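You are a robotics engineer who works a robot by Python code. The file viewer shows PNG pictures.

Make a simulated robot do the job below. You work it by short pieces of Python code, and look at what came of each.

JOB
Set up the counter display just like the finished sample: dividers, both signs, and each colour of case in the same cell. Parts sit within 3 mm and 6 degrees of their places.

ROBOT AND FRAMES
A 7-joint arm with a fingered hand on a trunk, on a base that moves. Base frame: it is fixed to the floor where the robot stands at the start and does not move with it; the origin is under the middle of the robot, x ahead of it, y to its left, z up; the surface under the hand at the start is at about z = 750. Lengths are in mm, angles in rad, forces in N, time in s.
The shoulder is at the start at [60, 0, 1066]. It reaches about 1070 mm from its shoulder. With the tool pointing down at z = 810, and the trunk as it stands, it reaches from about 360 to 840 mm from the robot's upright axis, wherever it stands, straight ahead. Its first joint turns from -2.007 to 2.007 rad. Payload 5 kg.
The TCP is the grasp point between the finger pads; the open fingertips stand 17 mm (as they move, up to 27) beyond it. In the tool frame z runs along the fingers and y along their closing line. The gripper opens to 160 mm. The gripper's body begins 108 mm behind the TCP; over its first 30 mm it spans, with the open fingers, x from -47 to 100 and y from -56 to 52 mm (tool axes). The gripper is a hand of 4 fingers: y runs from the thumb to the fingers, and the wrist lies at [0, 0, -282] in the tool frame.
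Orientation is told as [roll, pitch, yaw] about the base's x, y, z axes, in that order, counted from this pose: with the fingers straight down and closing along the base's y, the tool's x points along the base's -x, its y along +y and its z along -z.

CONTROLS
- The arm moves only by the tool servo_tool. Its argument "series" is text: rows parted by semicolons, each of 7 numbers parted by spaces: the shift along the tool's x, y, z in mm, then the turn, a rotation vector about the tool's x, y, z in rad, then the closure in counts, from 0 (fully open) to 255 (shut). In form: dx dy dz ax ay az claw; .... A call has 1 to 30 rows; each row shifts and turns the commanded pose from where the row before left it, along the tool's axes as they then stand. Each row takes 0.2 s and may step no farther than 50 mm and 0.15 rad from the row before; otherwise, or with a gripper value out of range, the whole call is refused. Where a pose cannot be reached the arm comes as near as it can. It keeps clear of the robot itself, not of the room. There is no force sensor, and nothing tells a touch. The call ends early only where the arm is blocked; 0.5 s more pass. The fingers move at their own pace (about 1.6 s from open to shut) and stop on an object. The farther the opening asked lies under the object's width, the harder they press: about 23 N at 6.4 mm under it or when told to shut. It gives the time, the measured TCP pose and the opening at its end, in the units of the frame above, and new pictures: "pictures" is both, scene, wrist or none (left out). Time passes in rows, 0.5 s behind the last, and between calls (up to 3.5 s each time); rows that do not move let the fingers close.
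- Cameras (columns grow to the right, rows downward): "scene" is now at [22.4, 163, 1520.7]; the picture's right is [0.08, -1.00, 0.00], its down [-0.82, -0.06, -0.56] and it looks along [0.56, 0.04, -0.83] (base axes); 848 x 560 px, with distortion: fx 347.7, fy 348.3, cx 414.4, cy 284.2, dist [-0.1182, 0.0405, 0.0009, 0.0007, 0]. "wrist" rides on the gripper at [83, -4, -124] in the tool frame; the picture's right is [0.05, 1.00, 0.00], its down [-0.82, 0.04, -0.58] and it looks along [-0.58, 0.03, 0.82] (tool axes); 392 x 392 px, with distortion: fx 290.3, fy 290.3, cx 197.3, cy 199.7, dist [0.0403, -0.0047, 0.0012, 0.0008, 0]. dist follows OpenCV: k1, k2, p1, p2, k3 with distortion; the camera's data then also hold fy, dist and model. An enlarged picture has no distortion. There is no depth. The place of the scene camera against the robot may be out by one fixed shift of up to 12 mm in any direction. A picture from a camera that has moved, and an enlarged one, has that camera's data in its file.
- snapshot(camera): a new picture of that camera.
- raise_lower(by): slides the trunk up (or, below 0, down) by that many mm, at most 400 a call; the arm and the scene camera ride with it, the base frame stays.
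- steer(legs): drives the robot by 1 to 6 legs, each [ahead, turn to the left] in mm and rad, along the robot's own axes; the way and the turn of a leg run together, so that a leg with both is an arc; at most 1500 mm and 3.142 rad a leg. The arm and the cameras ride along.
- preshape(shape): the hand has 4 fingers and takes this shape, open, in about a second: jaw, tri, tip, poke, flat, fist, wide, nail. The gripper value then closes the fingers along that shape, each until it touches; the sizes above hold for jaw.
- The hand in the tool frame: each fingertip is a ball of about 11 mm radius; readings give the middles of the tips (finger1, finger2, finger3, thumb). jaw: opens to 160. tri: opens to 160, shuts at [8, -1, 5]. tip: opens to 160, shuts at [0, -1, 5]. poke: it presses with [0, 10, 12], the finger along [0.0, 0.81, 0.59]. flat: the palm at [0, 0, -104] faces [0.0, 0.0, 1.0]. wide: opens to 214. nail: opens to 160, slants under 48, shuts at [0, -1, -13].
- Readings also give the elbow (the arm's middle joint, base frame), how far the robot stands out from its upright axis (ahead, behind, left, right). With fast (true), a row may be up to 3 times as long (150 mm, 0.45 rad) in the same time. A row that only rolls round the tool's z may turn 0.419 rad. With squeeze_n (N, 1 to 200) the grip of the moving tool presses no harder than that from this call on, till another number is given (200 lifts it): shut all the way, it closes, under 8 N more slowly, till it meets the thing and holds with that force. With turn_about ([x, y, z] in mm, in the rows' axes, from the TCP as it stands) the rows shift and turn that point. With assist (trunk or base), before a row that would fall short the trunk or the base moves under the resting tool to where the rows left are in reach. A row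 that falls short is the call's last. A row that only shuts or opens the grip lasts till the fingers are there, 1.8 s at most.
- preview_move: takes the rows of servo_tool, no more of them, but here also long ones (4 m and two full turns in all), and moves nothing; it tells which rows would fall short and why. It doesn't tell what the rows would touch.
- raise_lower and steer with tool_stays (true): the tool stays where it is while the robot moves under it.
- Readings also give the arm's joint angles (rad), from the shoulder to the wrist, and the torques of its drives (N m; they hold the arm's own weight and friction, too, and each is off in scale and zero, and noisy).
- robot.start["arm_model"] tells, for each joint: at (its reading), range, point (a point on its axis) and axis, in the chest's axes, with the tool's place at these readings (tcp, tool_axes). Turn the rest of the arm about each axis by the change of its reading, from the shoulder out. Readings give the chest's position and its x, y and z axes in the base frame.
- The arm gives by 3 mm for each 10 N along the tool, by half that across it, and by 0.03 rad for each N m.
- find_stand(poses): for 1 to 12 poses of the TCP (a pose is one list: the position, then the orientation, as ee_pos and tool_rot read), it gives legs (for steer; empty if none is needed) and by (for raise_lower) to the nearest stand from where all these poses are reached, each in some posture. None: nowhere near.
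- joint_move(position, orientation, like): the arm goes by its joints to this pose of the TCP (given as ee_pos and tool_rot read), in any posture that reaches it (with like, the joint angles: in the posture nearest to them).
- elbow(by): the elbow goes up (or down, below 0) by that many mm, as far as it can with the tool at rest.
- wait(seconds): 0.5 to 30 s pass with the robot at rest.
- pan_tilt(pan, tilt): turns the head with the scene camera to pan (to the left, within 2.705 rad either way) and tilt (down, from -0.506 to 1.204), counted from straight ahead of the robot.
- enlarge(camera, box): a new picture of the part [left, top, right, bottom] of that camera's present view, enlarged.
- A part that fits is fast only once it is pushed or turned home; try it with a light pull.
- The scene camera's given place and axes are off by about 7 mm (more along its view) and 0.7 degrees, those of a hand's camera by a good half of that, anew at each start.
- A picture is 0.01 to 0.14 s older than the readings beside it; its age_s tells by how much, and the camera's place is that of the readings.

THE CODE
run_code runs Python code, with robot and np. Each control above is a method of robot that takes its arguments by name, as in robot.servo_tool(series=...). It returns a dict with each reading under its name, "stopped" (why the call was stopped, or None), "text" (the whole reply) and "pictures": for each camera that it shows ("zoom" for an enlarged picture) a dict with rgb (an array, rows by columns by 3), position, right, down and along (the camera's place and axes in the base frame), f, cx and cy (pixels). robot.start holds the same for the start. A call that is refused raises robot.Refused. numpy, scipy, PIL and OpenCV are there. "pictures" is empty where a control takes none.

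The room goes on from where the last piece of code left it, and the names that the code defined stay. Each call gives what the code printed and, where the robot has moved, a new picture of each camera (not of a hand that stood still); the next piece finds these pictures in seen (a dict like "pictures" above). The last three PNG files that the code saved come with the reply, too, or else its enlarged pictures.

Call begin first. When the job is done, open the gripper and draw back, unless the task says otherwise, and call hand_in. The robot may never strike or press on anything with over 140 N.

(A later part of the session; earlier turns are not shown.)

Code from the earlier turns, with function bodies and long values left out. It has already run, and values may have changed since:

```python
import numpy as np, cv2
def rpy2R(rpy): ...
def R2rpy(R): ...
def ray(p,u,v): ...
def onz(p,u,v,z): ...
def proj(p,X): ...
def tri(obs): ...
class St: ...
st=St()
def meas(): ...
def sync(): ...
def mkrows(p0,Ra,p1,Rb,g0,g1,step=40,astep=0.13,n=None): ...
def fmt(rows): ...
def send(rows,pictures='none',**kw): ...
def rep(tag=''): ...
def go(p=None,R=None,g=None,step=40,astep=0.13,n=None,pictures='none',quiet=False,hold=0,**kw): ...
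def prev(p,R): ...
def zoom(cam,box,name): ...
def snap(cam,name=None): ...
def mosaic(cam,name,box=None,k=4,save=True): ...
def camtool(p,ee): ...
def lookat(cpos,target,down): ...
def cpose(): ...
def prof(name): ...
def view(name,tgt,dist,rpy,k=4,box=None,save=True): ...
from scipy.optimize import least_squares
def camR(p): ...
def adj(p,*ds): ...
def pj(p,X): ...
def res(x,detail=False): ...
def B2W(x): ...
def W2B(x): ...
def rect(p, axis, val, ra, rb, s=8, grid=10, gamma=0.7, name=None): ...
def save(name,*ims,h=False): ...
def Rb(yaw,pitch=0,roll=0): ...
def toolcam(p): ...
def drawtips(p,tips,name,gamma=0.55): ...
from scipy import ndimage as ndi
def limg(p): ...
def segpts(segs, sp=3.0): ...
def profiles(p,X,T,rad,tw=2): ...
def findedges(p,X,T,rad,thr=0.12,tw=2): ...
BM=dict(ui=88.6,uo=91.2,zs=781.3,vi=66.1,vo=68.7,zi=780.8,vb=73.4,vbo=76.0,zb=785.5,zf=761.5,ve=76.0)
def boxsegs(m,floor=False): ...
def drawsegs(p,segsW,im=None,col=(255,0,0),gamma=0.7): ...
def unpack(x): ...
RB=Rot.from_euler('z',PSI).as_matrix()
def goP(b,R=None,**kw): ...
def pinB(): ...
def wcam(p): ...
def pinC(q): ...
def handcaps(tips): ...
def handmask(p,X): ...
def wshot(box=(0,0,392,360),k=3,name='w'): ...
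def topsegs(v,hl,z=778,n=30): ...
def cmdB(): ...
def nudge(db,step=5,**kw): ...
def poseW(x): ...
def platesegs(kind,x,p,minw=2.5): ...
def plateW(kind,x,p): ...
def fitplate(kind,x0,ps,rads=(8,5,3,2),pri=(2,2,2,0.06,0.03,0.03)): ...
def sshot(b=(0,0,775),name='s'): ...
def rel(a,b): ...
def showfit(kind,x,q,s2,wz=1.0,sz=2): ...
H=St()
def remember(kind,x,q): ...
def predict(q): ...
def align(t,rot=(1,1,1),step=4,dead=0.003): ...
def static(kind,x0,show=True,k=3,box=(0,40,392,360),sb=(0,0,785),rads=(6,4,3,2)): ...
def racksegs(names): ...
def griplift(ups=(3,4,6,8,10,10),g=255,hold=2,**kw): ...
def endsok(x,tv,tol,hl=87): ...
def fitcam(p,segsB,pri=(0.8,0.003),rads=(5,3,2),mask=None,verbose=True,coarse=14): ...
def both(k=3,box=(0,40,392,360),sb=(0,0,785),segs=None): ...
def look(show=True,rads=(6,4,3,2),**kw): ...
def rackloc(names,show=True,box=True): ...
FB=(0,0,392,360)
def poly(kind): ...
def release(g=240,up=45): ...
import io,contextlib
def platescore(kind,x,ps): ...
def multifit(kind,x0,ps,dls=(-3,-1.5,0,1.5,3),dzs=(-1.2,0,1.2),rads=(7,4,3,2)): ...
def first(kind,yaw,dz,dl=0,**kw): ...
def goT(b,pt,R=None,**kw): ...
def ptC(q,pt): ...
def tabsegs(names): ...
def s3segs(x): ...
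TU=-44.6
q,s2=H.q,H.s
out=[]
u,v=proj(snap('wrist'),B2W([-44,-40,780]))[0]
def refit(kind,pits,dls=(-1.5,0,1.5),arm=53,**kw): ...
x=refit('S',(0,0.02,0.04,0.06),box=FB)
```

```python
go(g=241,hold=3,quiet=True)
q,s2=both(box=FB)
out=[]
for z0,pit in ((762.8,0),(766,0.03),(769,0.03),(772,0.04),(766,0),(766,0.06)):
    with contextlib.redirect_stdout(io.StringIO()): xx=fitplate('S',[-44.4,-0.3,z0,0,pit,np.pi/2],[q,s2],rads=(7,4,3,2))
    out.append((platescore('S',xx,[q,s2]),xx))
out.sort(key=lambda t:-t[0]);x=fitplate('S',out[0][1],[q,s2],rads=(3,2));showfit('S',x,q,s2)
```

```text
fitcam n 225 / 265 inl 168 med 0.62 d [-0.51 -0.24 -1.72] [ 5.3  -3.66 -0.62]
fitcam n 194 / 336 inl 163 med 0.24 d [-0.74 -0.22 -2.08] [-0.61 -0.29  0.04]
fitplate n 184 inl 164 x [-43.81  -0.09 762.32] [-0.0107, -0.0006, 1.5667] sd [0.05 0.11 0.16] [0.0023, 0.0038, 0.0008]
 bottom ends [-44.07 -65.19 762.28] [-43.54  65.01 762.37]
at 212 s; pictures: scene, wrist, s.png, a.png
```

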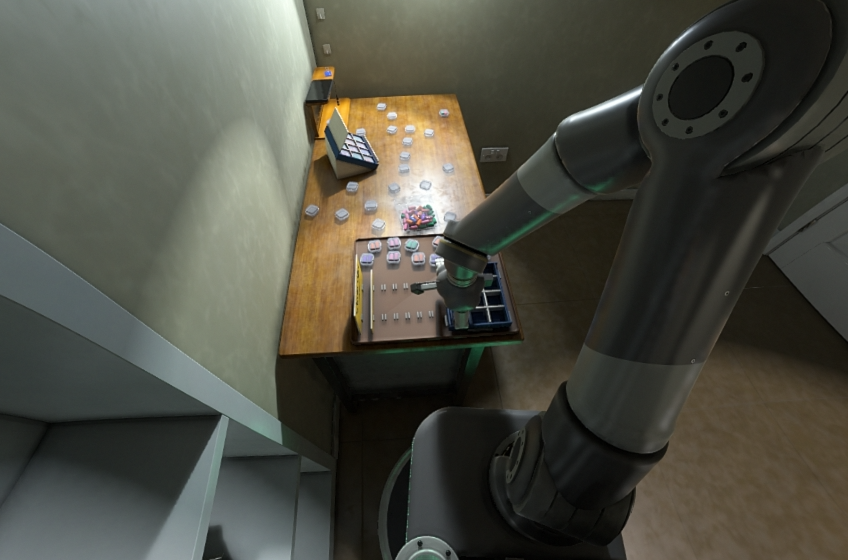

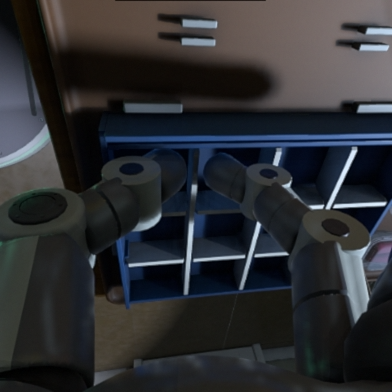

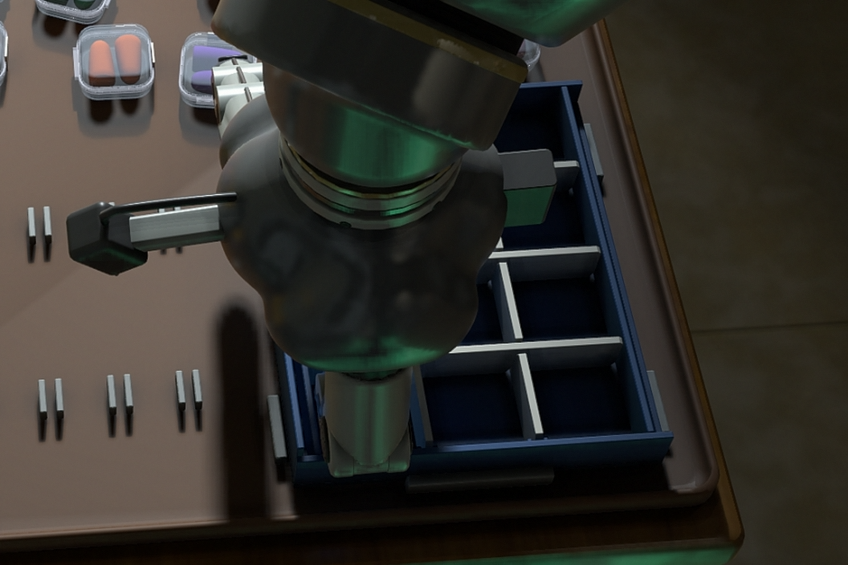

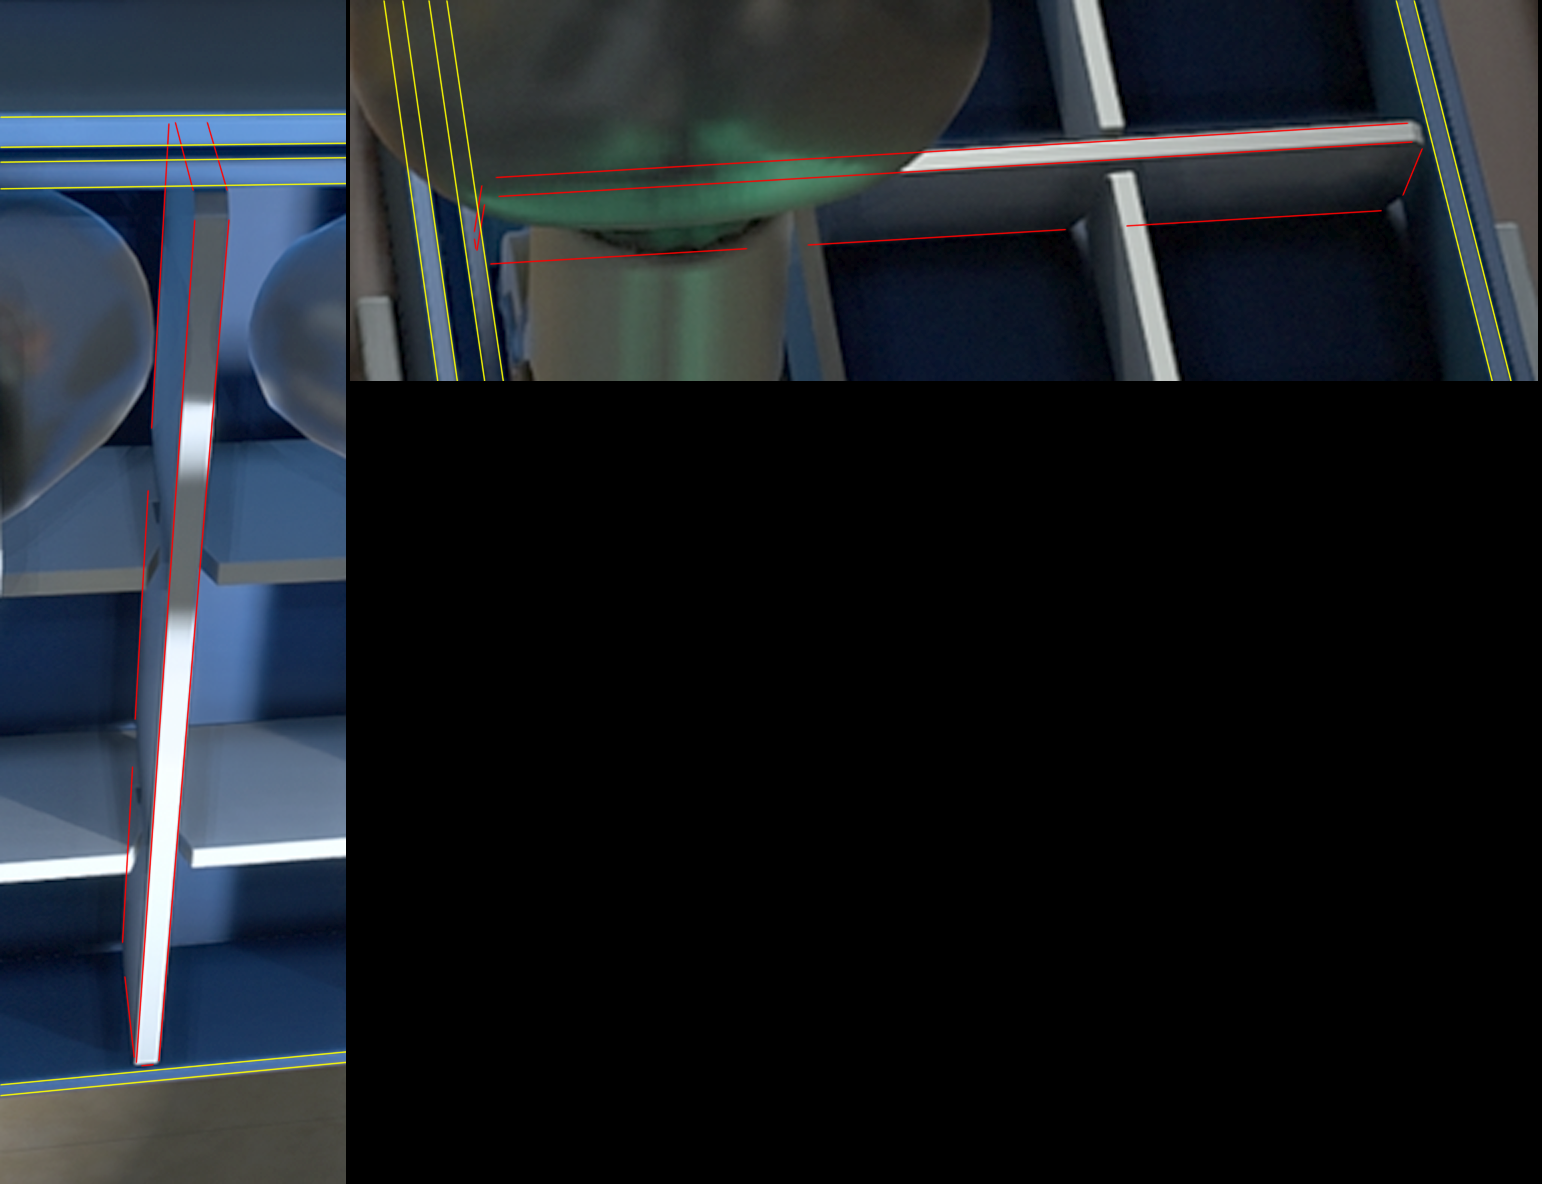

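```python
xS3=x.copy()
nudge([0,0,12],step=4);nudge([0,0,80],step=20)
RH=Rb(-np.pi,0,0.15)
goP([10,180,900],RH,g=236,step=25)
goP([10,285.5,895],RH,step=20)
goP([10,285.5,868],RH,step=8)
segs=racksegs(['SS','HS'])+tabsegs(['S3','L2','S2'])
p=wshot(FB);q=fitcam(p,segs,mask=handmask,rads=(6,4,3,2));cur=pinC(q)[0];print(cur,pinB(),st.r['elbow'],st.r['joint angles'])
save('a',drawsegs(q,[(B2W(s[0]),B2W(s[1])) for s in segs]));s=sshot((0,280,830))
```

```text
t 217.5 pos [481.8 242.7 902.1] rpy [0.151, 0.005, -3.019] open 12.4 err [ 0.26  2.98 -2.5 ] aerr [-0. -5. -7.]
 t 219.2 pos [469.6 347.8 897.9] rpy [0.147, 0.004, -3.015] open 12.4 err [ 1.68  3.47 -1.7 ] aerr [ 3. -4. -3.]
 t 220.2 pos [468.8 345.7 870. ] rpy [0.145, 0.004, -3.015] open 12.4 err [ 0.88  1.37 -2.6 ] aerr [ 5. -3. -3.]
fitcam n 204 / 220 inl 203 med 0.4 d [ 1.48 -1.62  1.7 ] [ 0.43  0.64 -0.45]
[ 10.57 286.19 864.7 ] [ 11.06 286.76 865.39] [301.9, 91.9, 1355.4] [-0.271, 0.642, 0.656, 1.735, -0.909, 1.236, 2.278]
at 220 s; pictures: scene, wrist, a.png, s.png
```

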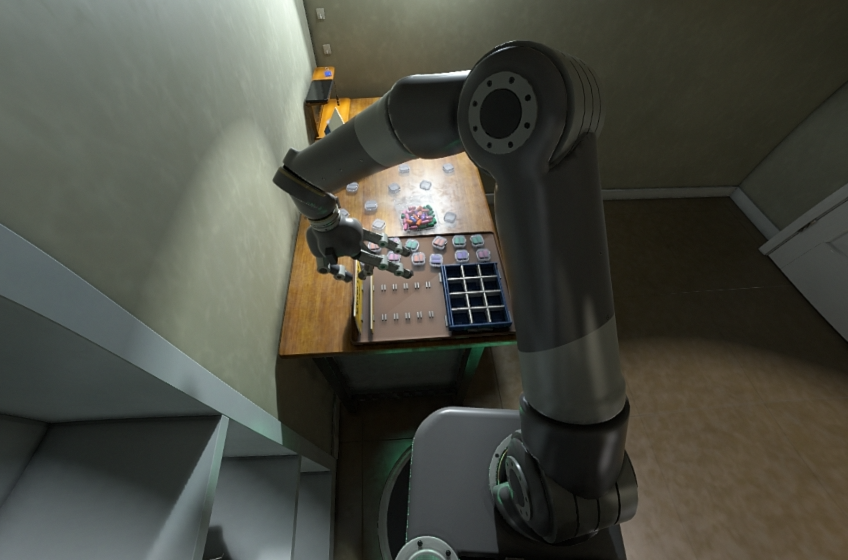

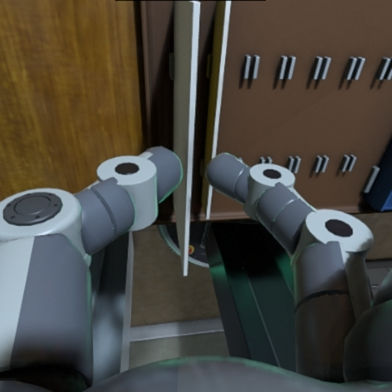

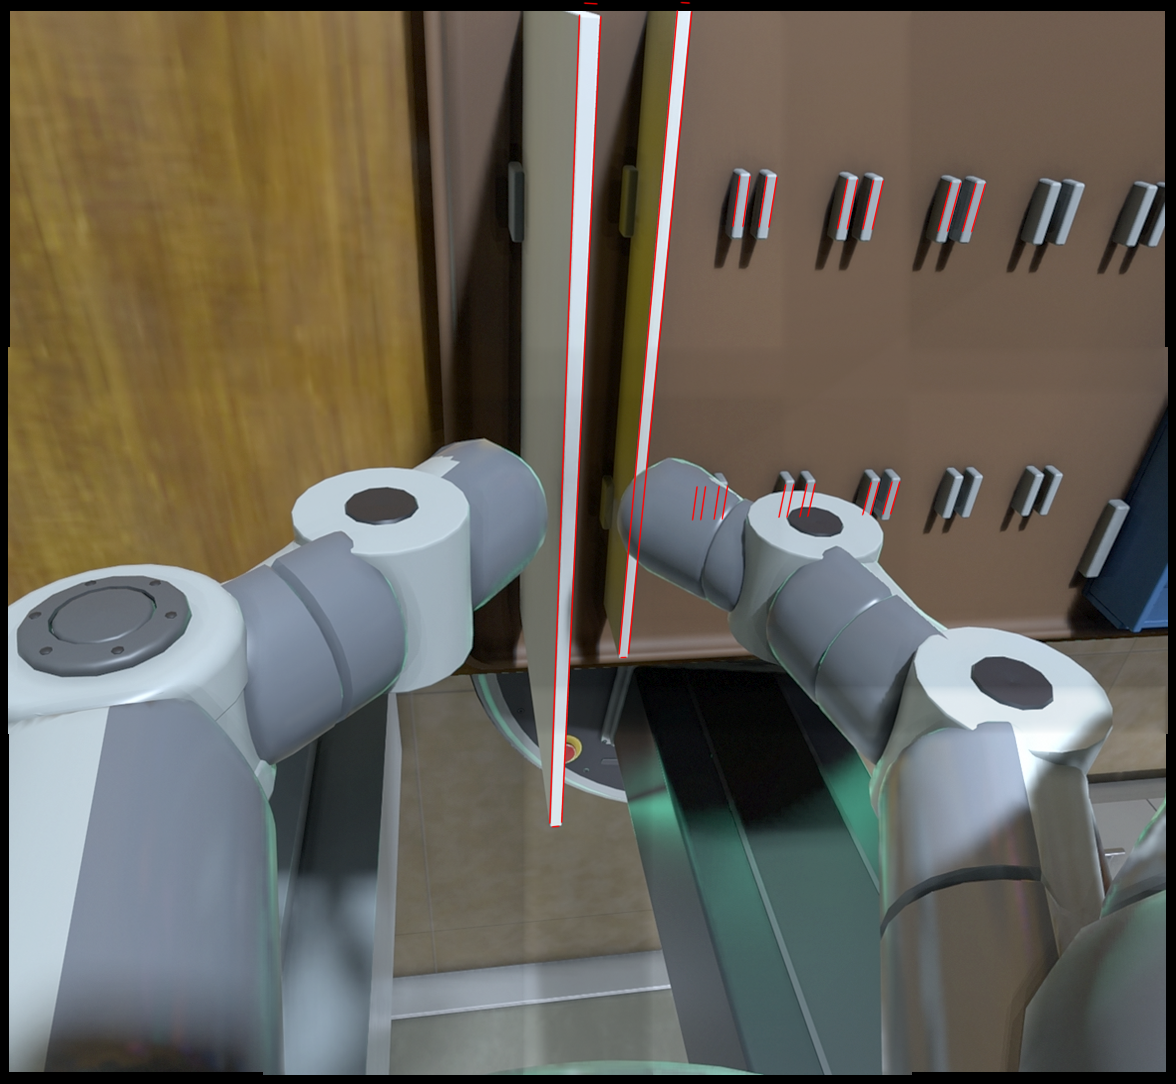

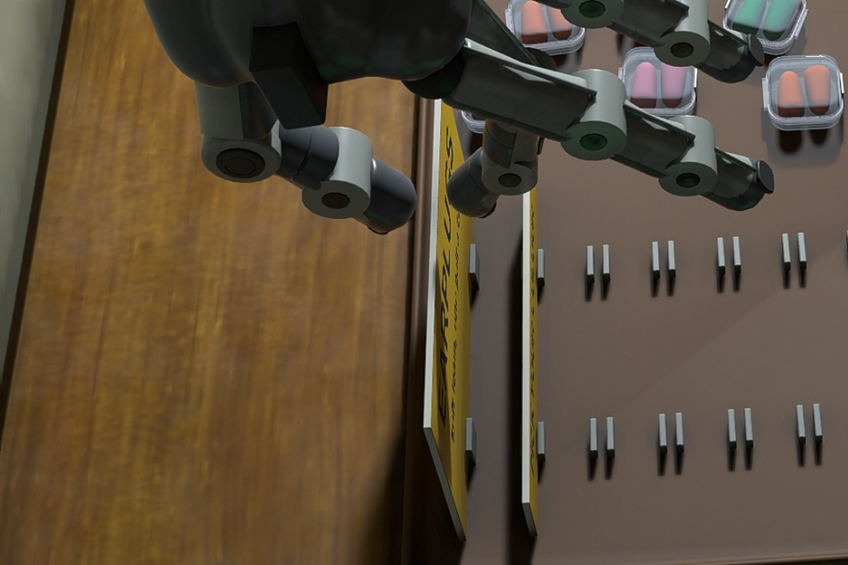

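```python
nudge(np.array([14,286.8,845.5])-cur,step=4);print(pinB())
griplift(ups=(3,4,6,8,10,10,10,10),hold=2)
goP([14,150,905],step=15)
goP([14,69.5,900],step=15)
goP([14,69.5,884],step=6)
x=first('HS',0,86.5,dl=-14,box=FB,sb=(0,40,810))
save('b',drawsegs(H.q,[(B2W(t[0]),B2W(t[1])) for t in boxsegs(BM)]))
```

```text
[ 15.45 287.91 844.89]
 t 224.9 pos [471.4 348.  910.3] rpy [0.145, 0.002, -3.015] open 0.0 err [ 0.16  2.61 -4.1 ] aerr [ 5. -1. -3.]
[[29.8, 95.3, 3.8], [-0.2, 8.9, 5.3], [-30.1, 98.2, 4.4], [0.2, -11.2, 3.3]]
 t 227.2 pos [489.5 211.9 905.8] rpy [0.143, 0.004, -3.015] open 0.0 err [ 0.11  1.41 -3.8 ] aerr [ 7. -3. -3.]
 t 228.9 pos [500.4 132.6 901.7] rpy [0.143, 0.004, -3.015] open 0.0 err [ 0.62  1.94 -2.9 ] aerr [ 7. -3. -3.]
 t 229.9 pos [499.4 130.5 884.8] rpy [0.145, 0.003, -3.016] open 0.0 err [-0.38 -0.16 -3.8 ] aerr [ 5. -2. -4.]
fitcam n 155 / 238 inl 110 med 0.39 d [ 1.86 -0.81  2.38] [ 3.81 -4.77 -6.01]
fitcam n 235 / 336 inl 215 med 0.25 d [-0.56 -3.27 -1.47] [-4.07 -0.2   0.12]
pinch [ 12.78  68.13 878.31] [[29.8, 95.3, 3.8], [-0.2, 8.9, 5.3], [-30.1, 98.2, 4.4], [0.2, -11.2, 3.3]]
497.5 [ -1.8   68.37 792.46] [0.008, -0.0014, -0.003]
489.9 [ -1.65  68.4  792.67] [0.0079, -0.0051, -0.0025]
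390.1 [ -2.88  68.36 791.87] [0.0091, -0.0075, -0.0024]
fitplate n 188 inl 157 x [ -1.68  68.39 792.64] [0.0078, -0.0053, -0.0025] sd [0.09 0.04 0.13] [0.0005, 0.0012, 0.0004]
 bottom ends [-87.08  68.6  792.19] [ 83.72  68.18 793.1 ]
at 230 s; pictures: scene, wrist, s.png, a.png, b.png
```

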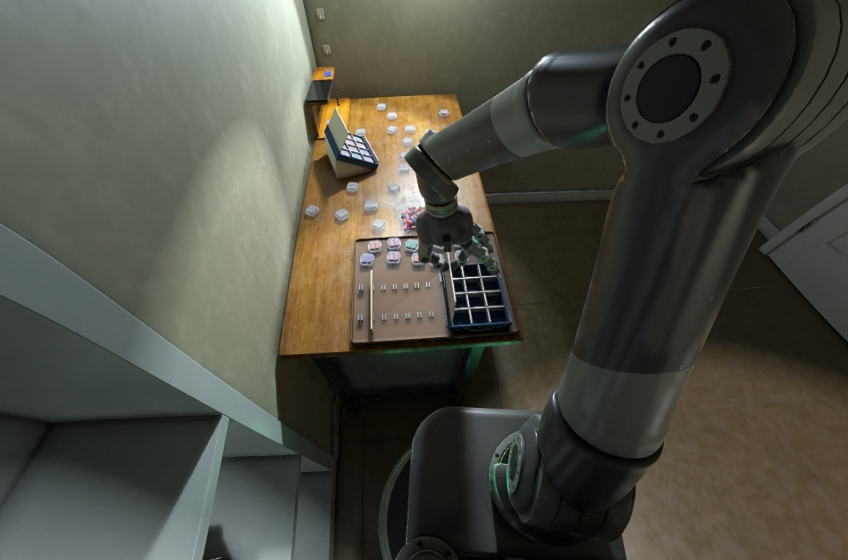

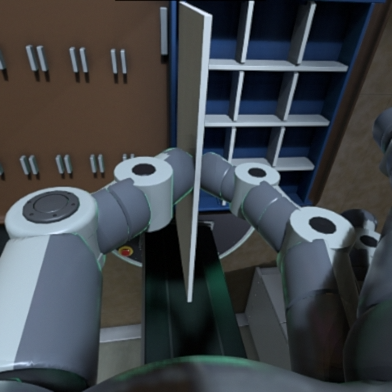

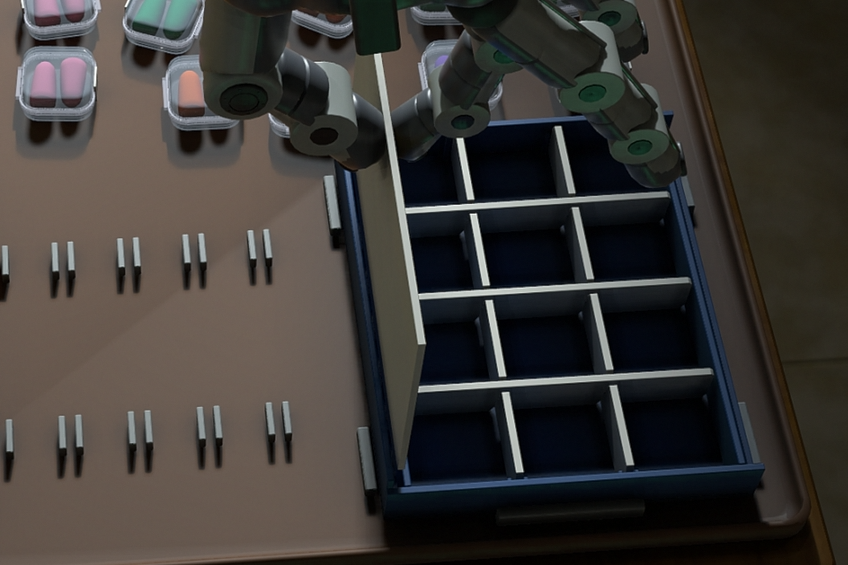

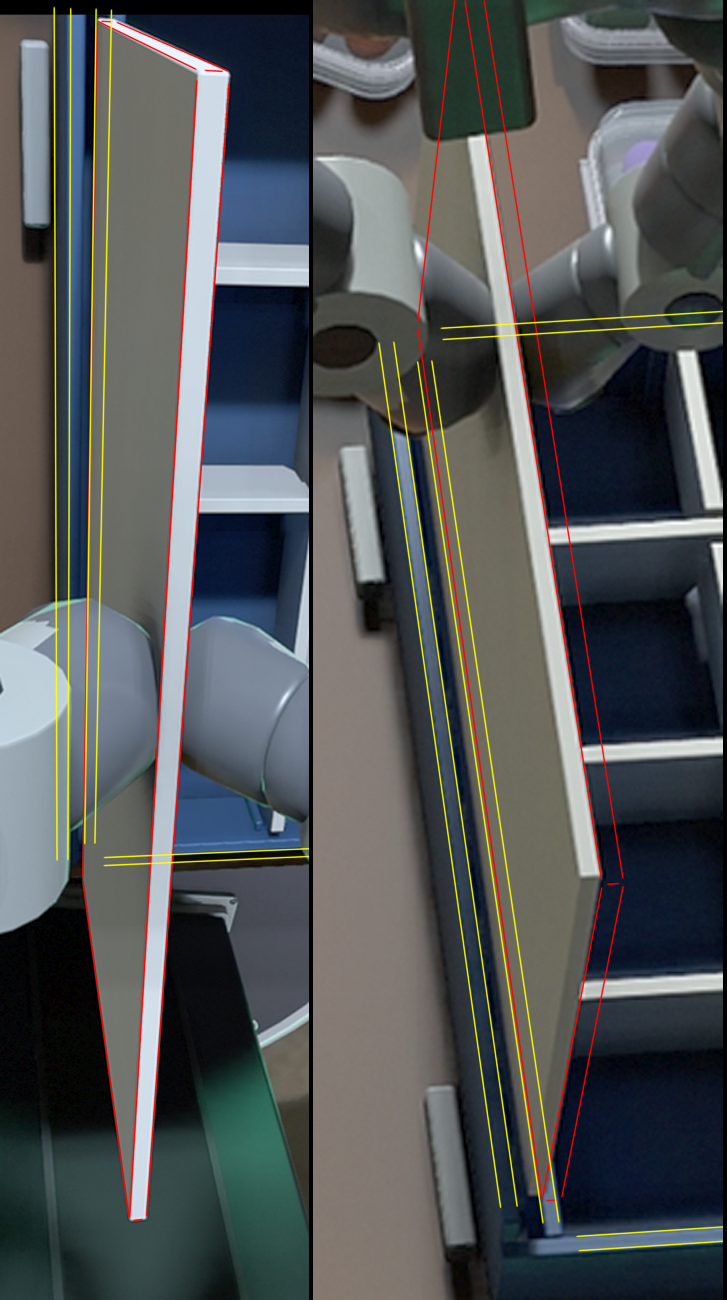

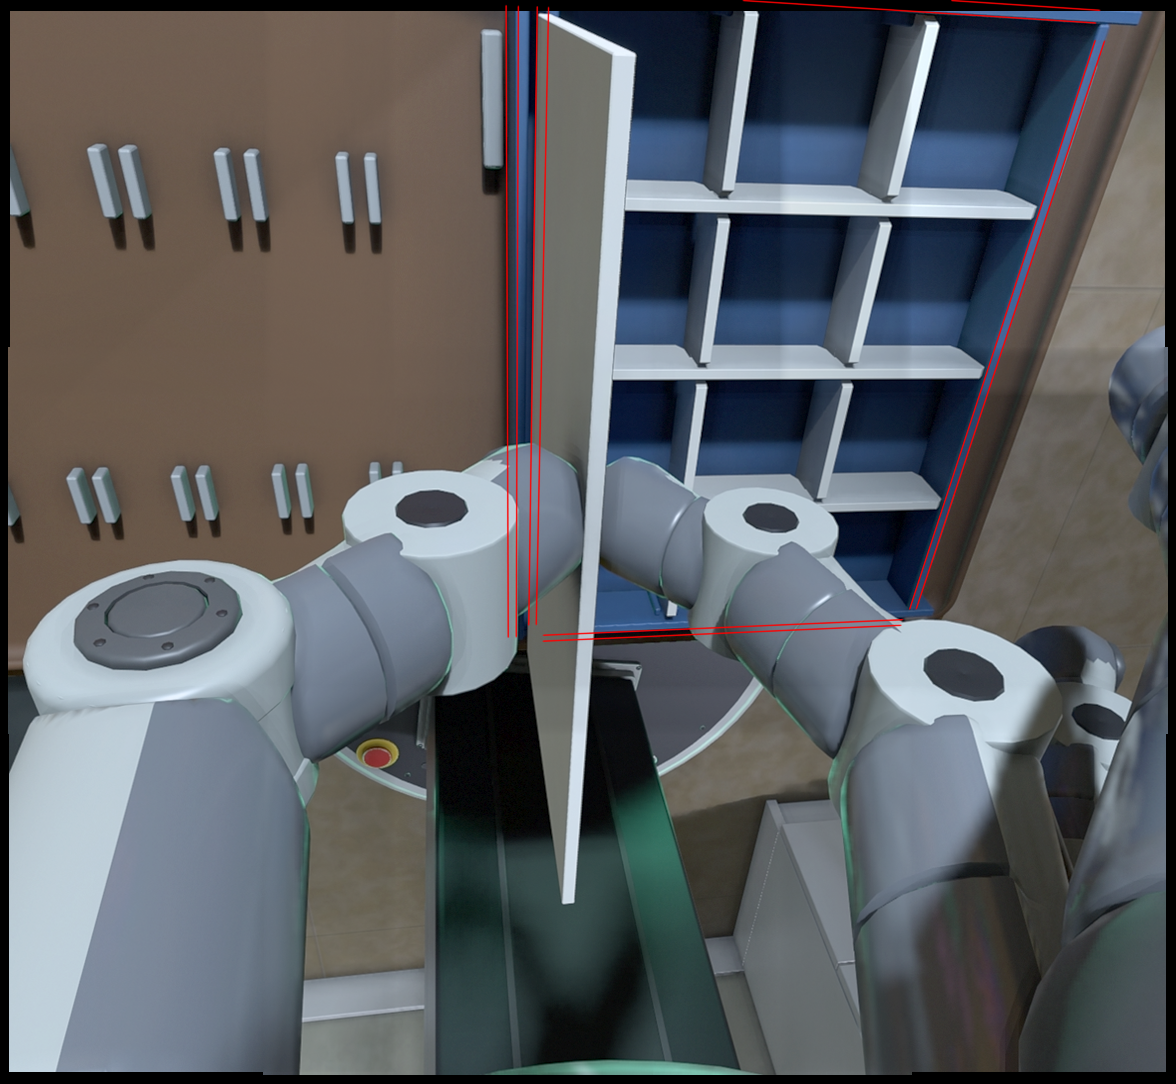

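```python
def gridsegs(su=(45.0,0.3,-44.0),lv=(22.4,-22.5),z=781.8):
    S_=[]
    for u in su:
        for s in(-1.5,1.5): S_.append(([u+s,-62,z],[u+s,62,z],24))
    for v in lv:
        for a,b in((-84,-50),(-39,-5),(5,39),(50,84)):
            for s in(-1.5,1.5): S_.append(([a,v+s,z],[b,v+s,z],7))
    return S_
OCC=[]   # (kind,x) of plates that hide things
def occmask(p,X):
    k=handmask(p,X);uv=pj(p,X)
    for kind,xx in OCC:
        c,R=poseW(xx);pts=np.array([[a,s,b] for a,b in poly(kind) for s in(-2.2,2.2)])@R.T+c
        hull=cv2.convexHull(pj(p,pts).astype(np.float32))
        side=np.sign((p['position']-c)@R[:,1]);dd=((X-c)@R[:,1])*side
        k&=~np.array([cv2.pointPolygonTest(hull,(float(a),float(b)),True)>-2 and (d<1.5) for (a,b),d in zip(uv,dd)])
    return k
def locate(p,scene=False,verbose=True):
    segs=boxsegs(BM)+gridsegs()
    if scene:
        return fitcam(p,segs,pri=(1,0.0008),rads=(3,2,2),coarse=6,mask=occmask,verbose=verbose)
    return fitcam(p,segs,mask=occmask,rads=(5,3,2),verbose=verbose)
def both(k=3,box=FB,sb=(0,0,785)):
    p=wshot(box,k);q=locate(p);s=sshot(sb);s2=locate(s,True);H.q2=q;H.s=s2;H.p=p;H.s0=s;return q,s2
xg=x.copy();xg[1]+=2.5;OCC=[('HS',xg)]
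q,s2=both(sb=(0,40,810));print(pinC(q)[0],pinB())
x=multifit('HS',predict(q),[q,s2]);remember('HS',x,q);showfit('HS',x,q,s2)
save('b',drawsegs(H.q,[(B2W(t[0]),B2W(t[1])) for t in boxsegs(BM)+gridsegs()]))
```

```text
fitcam n 308 / 365 inl 246 med 0.5 d [-2.24  0.16  0.08] [ 0.72  2.32 -0.72]
fitcam n 463 / 500 inl 407 med 0.48 d [-0.84 -8.83 -1.76] [-10.69  -0.15   0.1 ]
[ 12.76  71.41 880.51] [ 13.61  69.41 880.19]
602.1 [ -1.9   70.93 794.92] [-0.0013, -0.0016, -0.0032]
581.8 [ -1.61  70.98 795.26] [-0.0012, -0.0089, -0.0024]
562.4 [ -2.14  70.86 794.4 ] [-0.0008, 0.0099, -0.0047]
fitplate n 260 inl 223 x [ -1.7   70.96 795.13] [-0.0014, -0.0049, -0.0028] sd [0.09 0.04 0.12] [0.0005, 0.0011, 0.0004]
 bottom ends [-87.1   71.19 794.71] [ 83.7   70.72 795.54]
at 230 s; pictures: s.png, a.png, b.png
```

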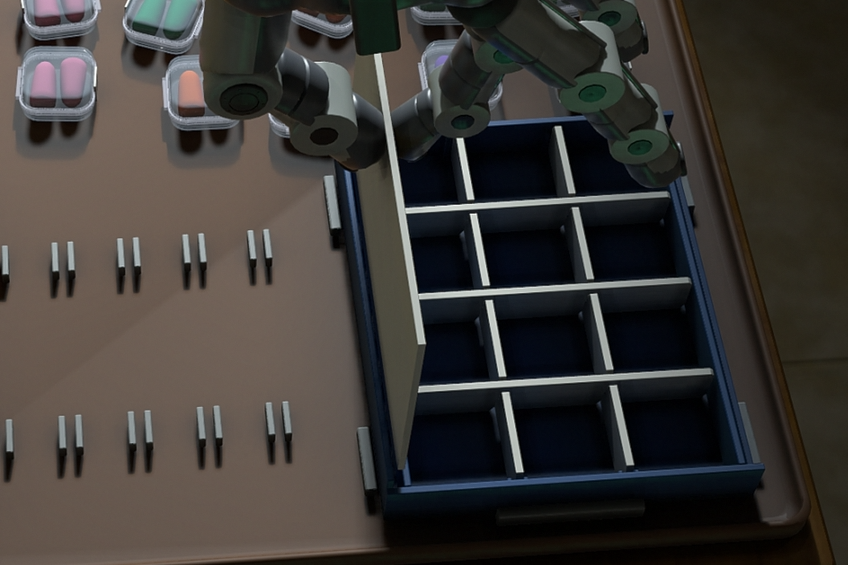

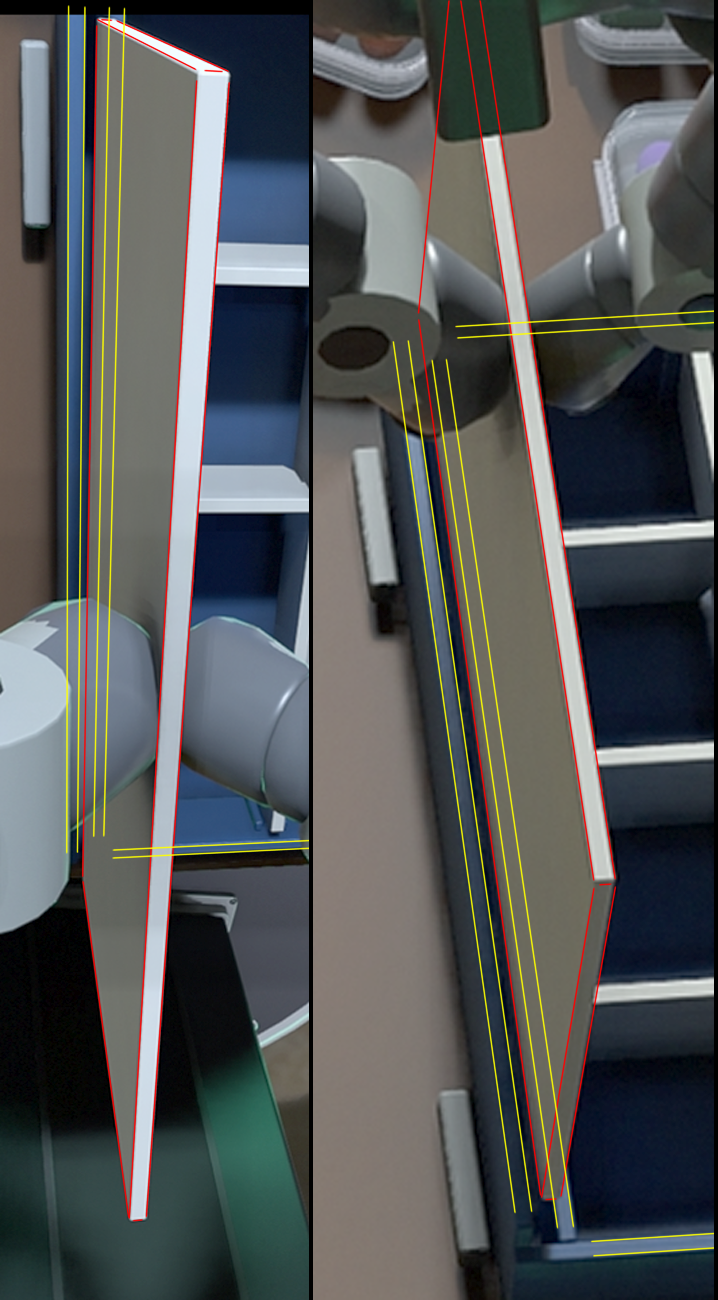

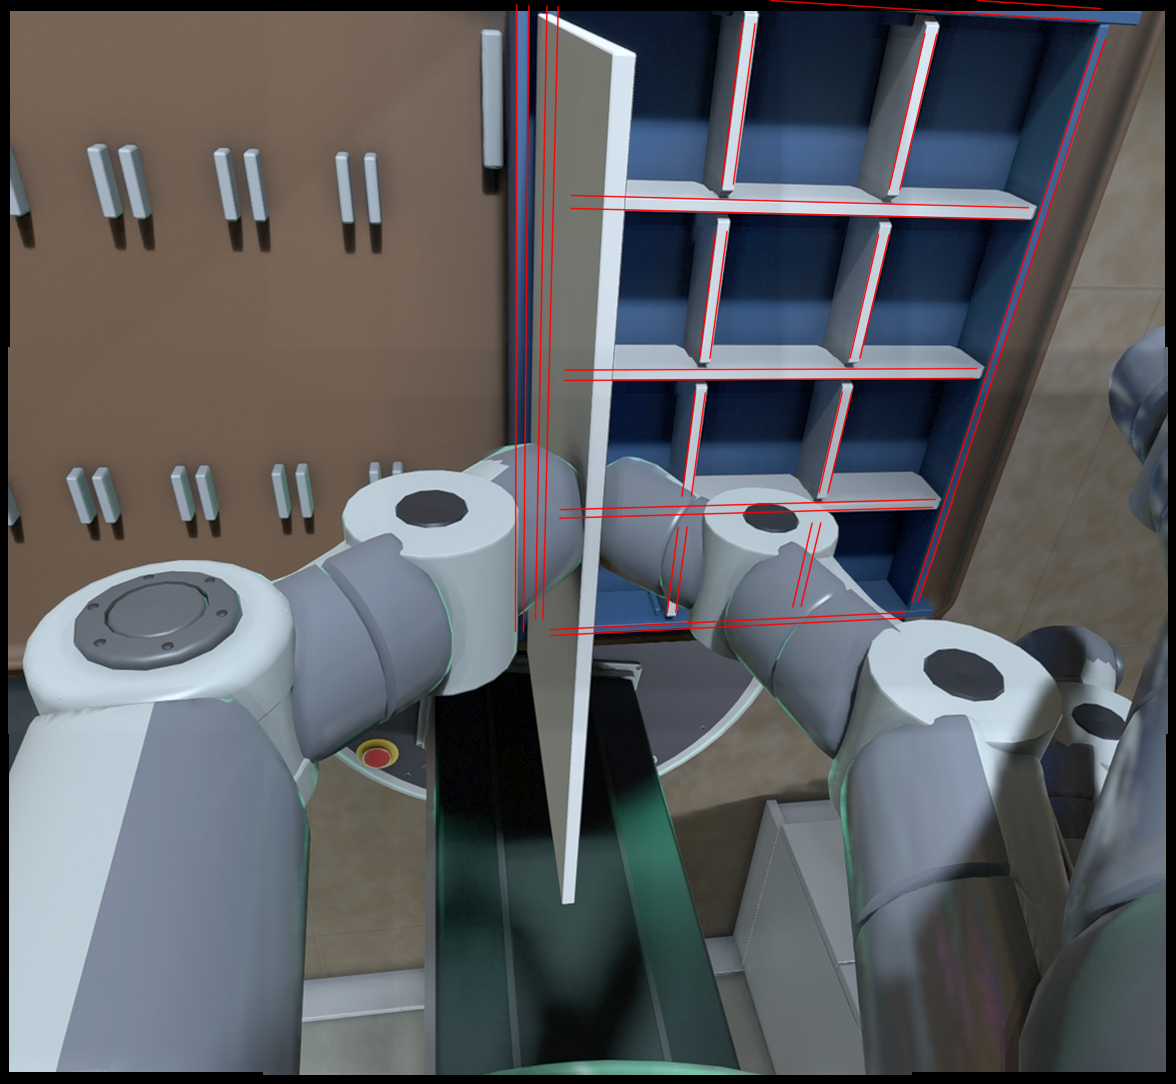

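```python
def look(show=True,rads=(6,4,3,2),**kw):
    global OCC
    OCC=FIXED+[(H.kind,H.x)]
    q,s2=both(**kw);x0=predict(q);x=fitplate(H.kind,x0,[q,s2],rads=rads);print(' slip',(x-x0)[:3],(x-x0)[3:].round(4).tolist(),'pinch',pinC(q)[0],'cmd',cmdB())
    remember(H.kind,x,q)
    if show: showfit(H.kind,x,q,s2)
    return x
FIXED=[]
align([0,70.3,784,0,0,0],rot=(0,0,0),step=2.5)
x=look(sb=(0,40,810))
```

```text
fitcam n 323 / 365 inl 250 med 0.48 d [-0.96  0.2   1.17] [-1.13  0.2   0.51]
fitcam n 473 / 505 inl 427 med 0.4 d [ -1.55 -12.29  -3.97] [-14.6    0.15   0.62]
fitplate n 254 inl 184 x [  1.53  71.15 785.73] [0.0009, -0.0086, -0.0042] sd [0.1  0.06 0.13] [0.0008, 0.0011, 0.0005]
 bottom ends [-83.86  71.51 784.99] [ 86.93  70.78 786.46]
 slip [0.11 0.08 0.07] [0.0004, -0.0042, -0.0002] pinch [ 15.93  71.34 871.03] cmd [ 15.7   68.84 872.87]
at 231 s; pictures: scene, wrist, s.png, a.png
```

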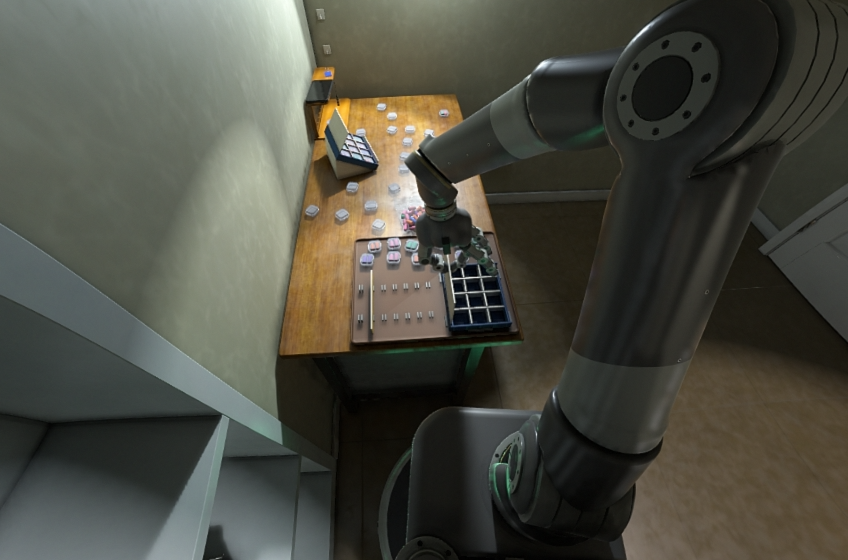

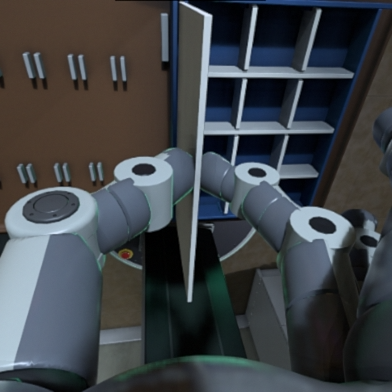

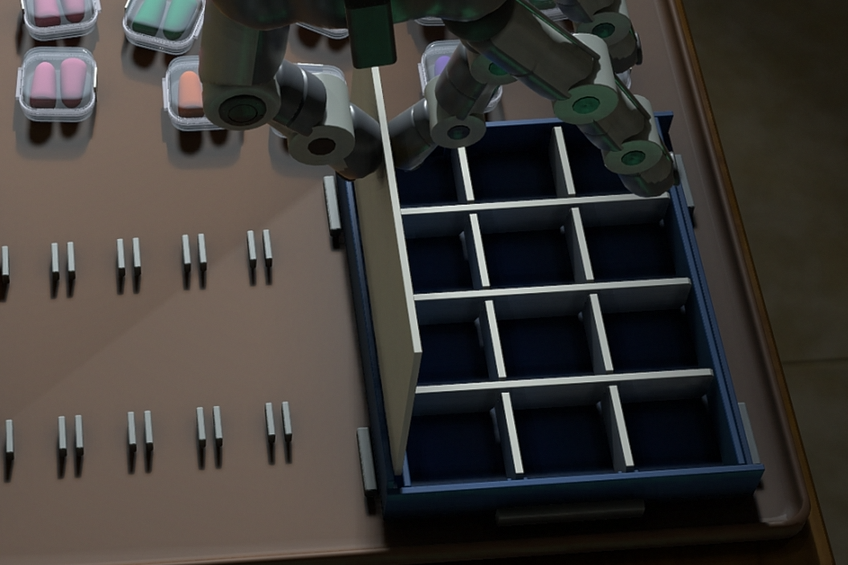

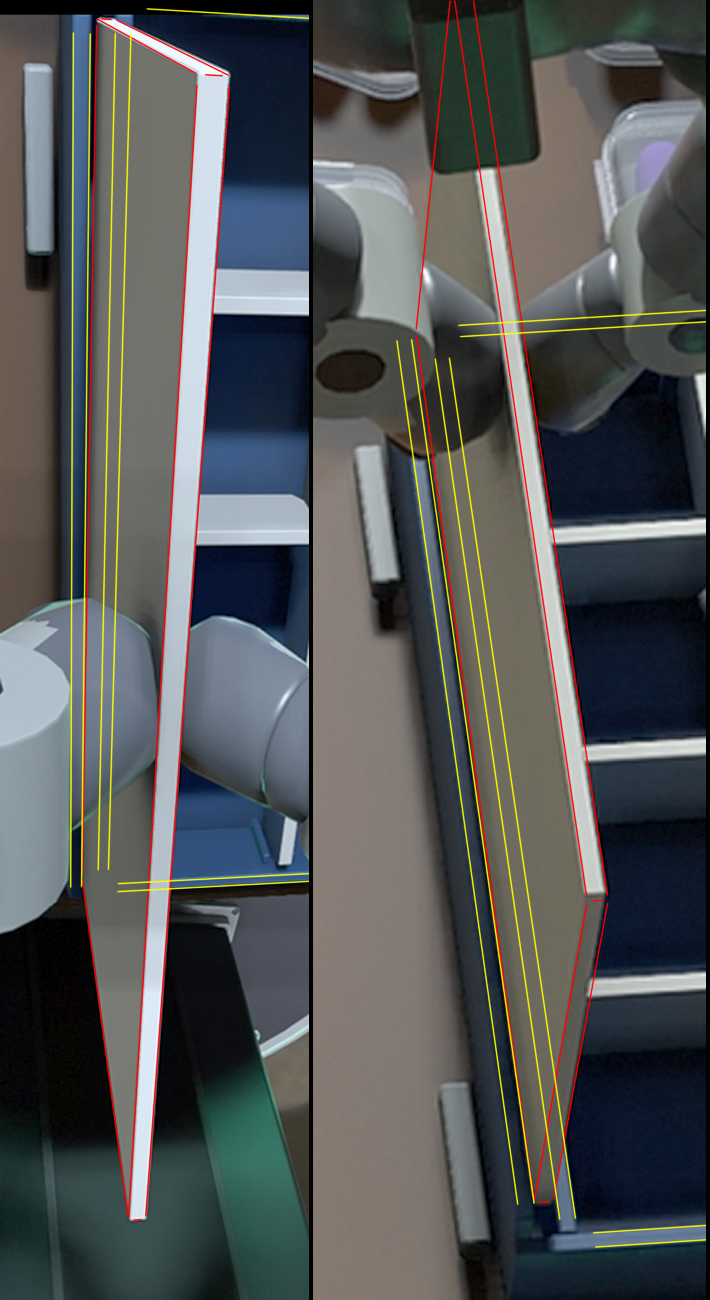

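```python
def rob(r): return np.sign(r)*np.sqrt(np.log1p(r*r))
def fitcam(p,segsB,pri=(1.0,0.003),rads=(5,3,2),mask=None,verbose=True,coarse=14,w=0.5):
    X,T,ids=segpts(segsB);X=B2W(X);T=T@RB.T;limg(p);d=np.zeros(6)
    if mask is not None:
        k=mask(p,X);X,T=X[k],T[k]
    if coarse:
        uv,n,s,G,ok,pr=profiles(p,X,T,coarse*1.5);G=np.minimum(G[ok],1.0);G=ndi.maximum_filter1d(G,5,axis=1)*0.5+G*0.5;n=n[ok]
        z=(X[ok]-p['position'])@p['along'];zm=np.median(z);best=(-1,0,0,0);rr=uv[ok]-[p['cx'],p['cy']]
        for dz in np.arange(-2,2.1,1.0):
          for dx in np.arange(-coarse,coarse+.1,1.0):
            for dy in np.arange(-coarse,coarse+.1,1.0):
                o=((n[:,0]*dx+n[:,1]*dy)*zm/z+(n*rr).sum(1)*dz/z);j=np.clip(((o-s[0])*2).round().astype(int),0,len(s)-1)
                sc=G[np.arange(len(j)),j].mean()*(1-0.08*(dx*dx+dy*dy)/coarse**2)
                if sc>best[0]: best=(sc,dx,dy,dz)
        d[:3]=[-best[1]*zm/p['f'],-best[2]*zm/p['f'],best[3]]
    for rad in rads:
        e=findedges(adj(p,d),X,T,rad)
        rf=lambda d:(((pj(adj(p,d),X)-e[0])*e[1]).sum(1))[e[2]]
        so=least_squares(lambda d:np.r_[w*rob(rf(d)/max(1,rad/3)),d[:3]/pri[0],d[3:]/np.array(pri[1])],d,x_scale=[1,1,1,.003,.003,.003]);d=so.x
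    r=rf(d)
    if verbose: print('fitcam n',len(r),'/',len(X),'inl',(np.abs(r)<1).sum(),'med',np.median(np.abs(r)).round(2),'d',d[:3],d[3:]*1000)
    return adj(p,d)
def locate(p,scene=False,verbose=True):
    segs=boxsegs(BM)+gridsegs()
    if scene: return fitcam(p,segs,pri=(1.2,[0.0006,0.0006,0.002]),rads=(3,2,2),coarse=6,mask=occmask,verbose=verbose)
    return fitcam(p,segs,mask=occmask,rads=(5,3,2),verbose=verbose)
align([0.4,71.15,778,0,0,0],rot=(0,0,0),step=1.5)
x=look(sb=(0,40,810))
```

```text
fitcam n 321 / 374 inl 255 med 0.41 d [-0.34  0.94 -0.2 ] [-0.64  0.58 -1.16]
fitcam n 475 / 506 inl 393 med 0.63 d [-0.66  0.25 -0.35] [-0.39 -0.01 -0.84]
fitplate n 262 inl 207 x [ -0.11  70.84 777.21] [-0.0012, -0.0052, -0.0045] sd [0.08 0.05 0.12] [0.0006, 0.001, 0.0004]
 bottom ends [-85.51  71.22 776.77] [ 85.28  70.45 777.66]
 slip [-0.24 -0.2  -0.28] [-0.0011, 0.0022, 0.0006] pinch [ 14.62  71.3  862.78] cmd [ 14.57  68.85 865.15]
at 233 s; pictures: scene, wrist, s.png, a.png
```

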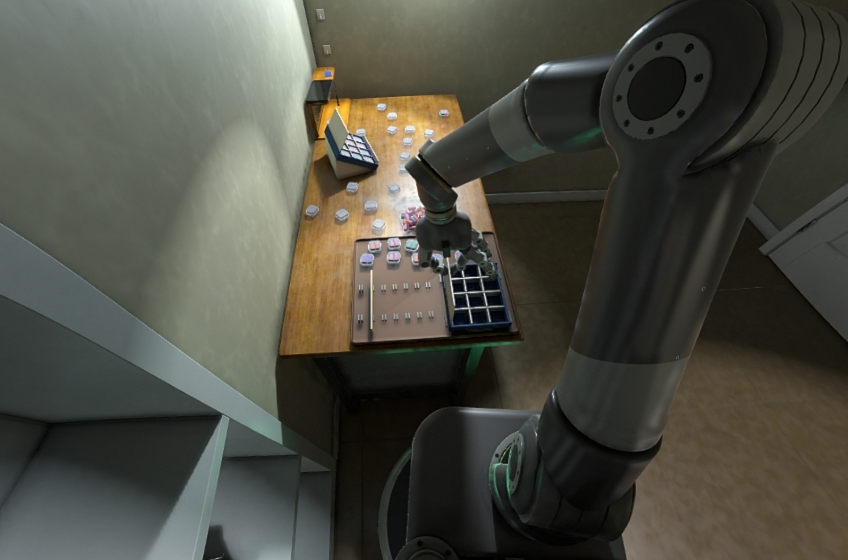

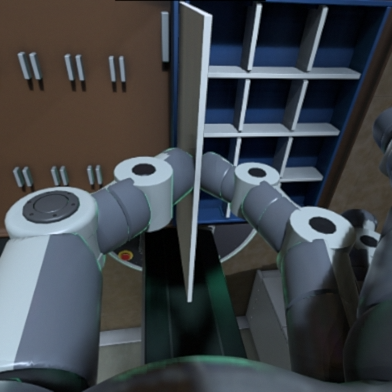

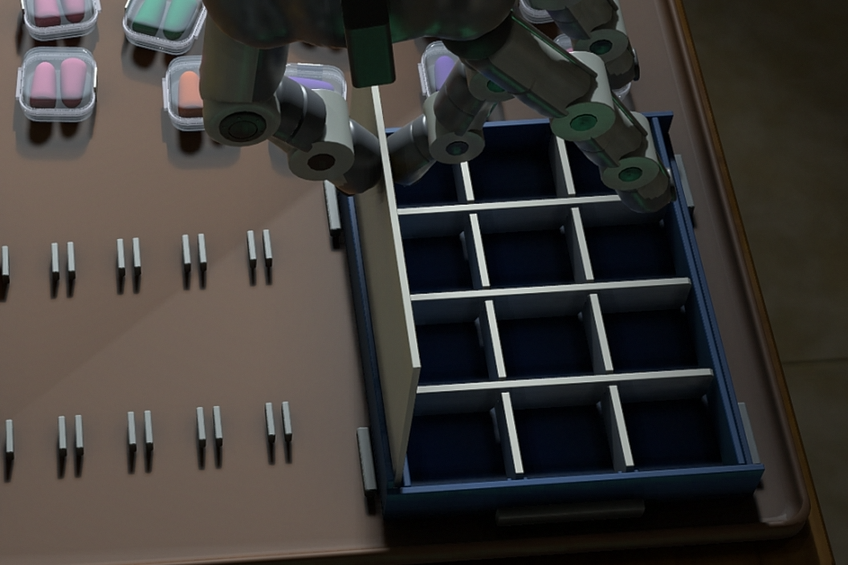

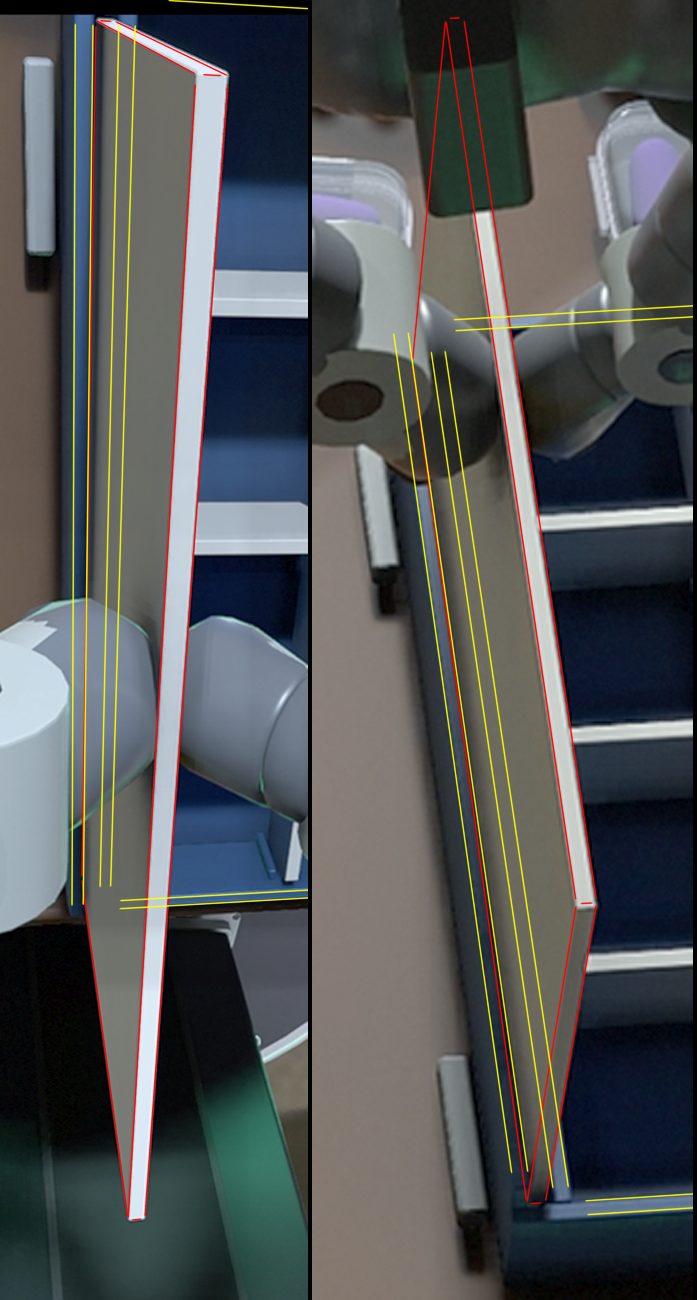

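```python
align([0,71.0,764.5,0,0,0],rot=(0,0,0),step=2)
x=look(sb=(0,40,810),show=False)
align([x[0]*0.4,(71.0+x[1])/2,762.0,0,0,0],rot=(0,0,0),step=1)
x=look(sb=(0,40,810))
```

```text
fitcam n 313 / 376 inl 259 med 0.43 d [-1.37  0.8   0.3 ] [-1.71 -0.93 -2.72]
fitcam n 469 / 511 inl 393 med 0.63 d [-0.77  0.2  -0.5 ] [-0.41  0.02 -0.77]
fitplate n 245 inl 181 x [ -0.48  70.91 764.52] [0.0, -0.0083, -0.0043] sd [0.08 0.07 0.12] [0.0008, 0.0009, 0.0005]
 bottom ends [-85.88  71.27 763.81] [ 84.91  70.54 765.23]
 slip [ 0.19 -0.06  0.21] [-0.0013, -0.002, 0.0001] pinch [ 13.96  71.22 849.89] cmd [ 14.68  69.01 852.43]
fitcam n 324 / 376 inl 271 med 0.46 d [-0.62  0.42 -0.27] [-0.65 -1.16 -0.45]
fitcam n 473 / 511 inl 392 med 0.64 d [-0.73  0.16 -0.48] [-0.4   0.04 -0.75]
fitplate n 244 inl 192 x [  0.46  70.85 763.19] [-0.002, -0.0081, -0.0039] sd [0.07 0.07 0.12] [0.0008, 0.0008, 0.0005]
 bottom ends [-84.94  71.19 762.5 ] [ 85.85  70.52 763.88]
 slip [ 0.01 -0.08  0.05] [-0.001, -0.0001, 0.0001] pinch [ 14.92  71.34 848.5 ] cmd [ 14.97  69.06 849.91]
at 235 s; pictures: scene, wrist, s.png, a.png
```

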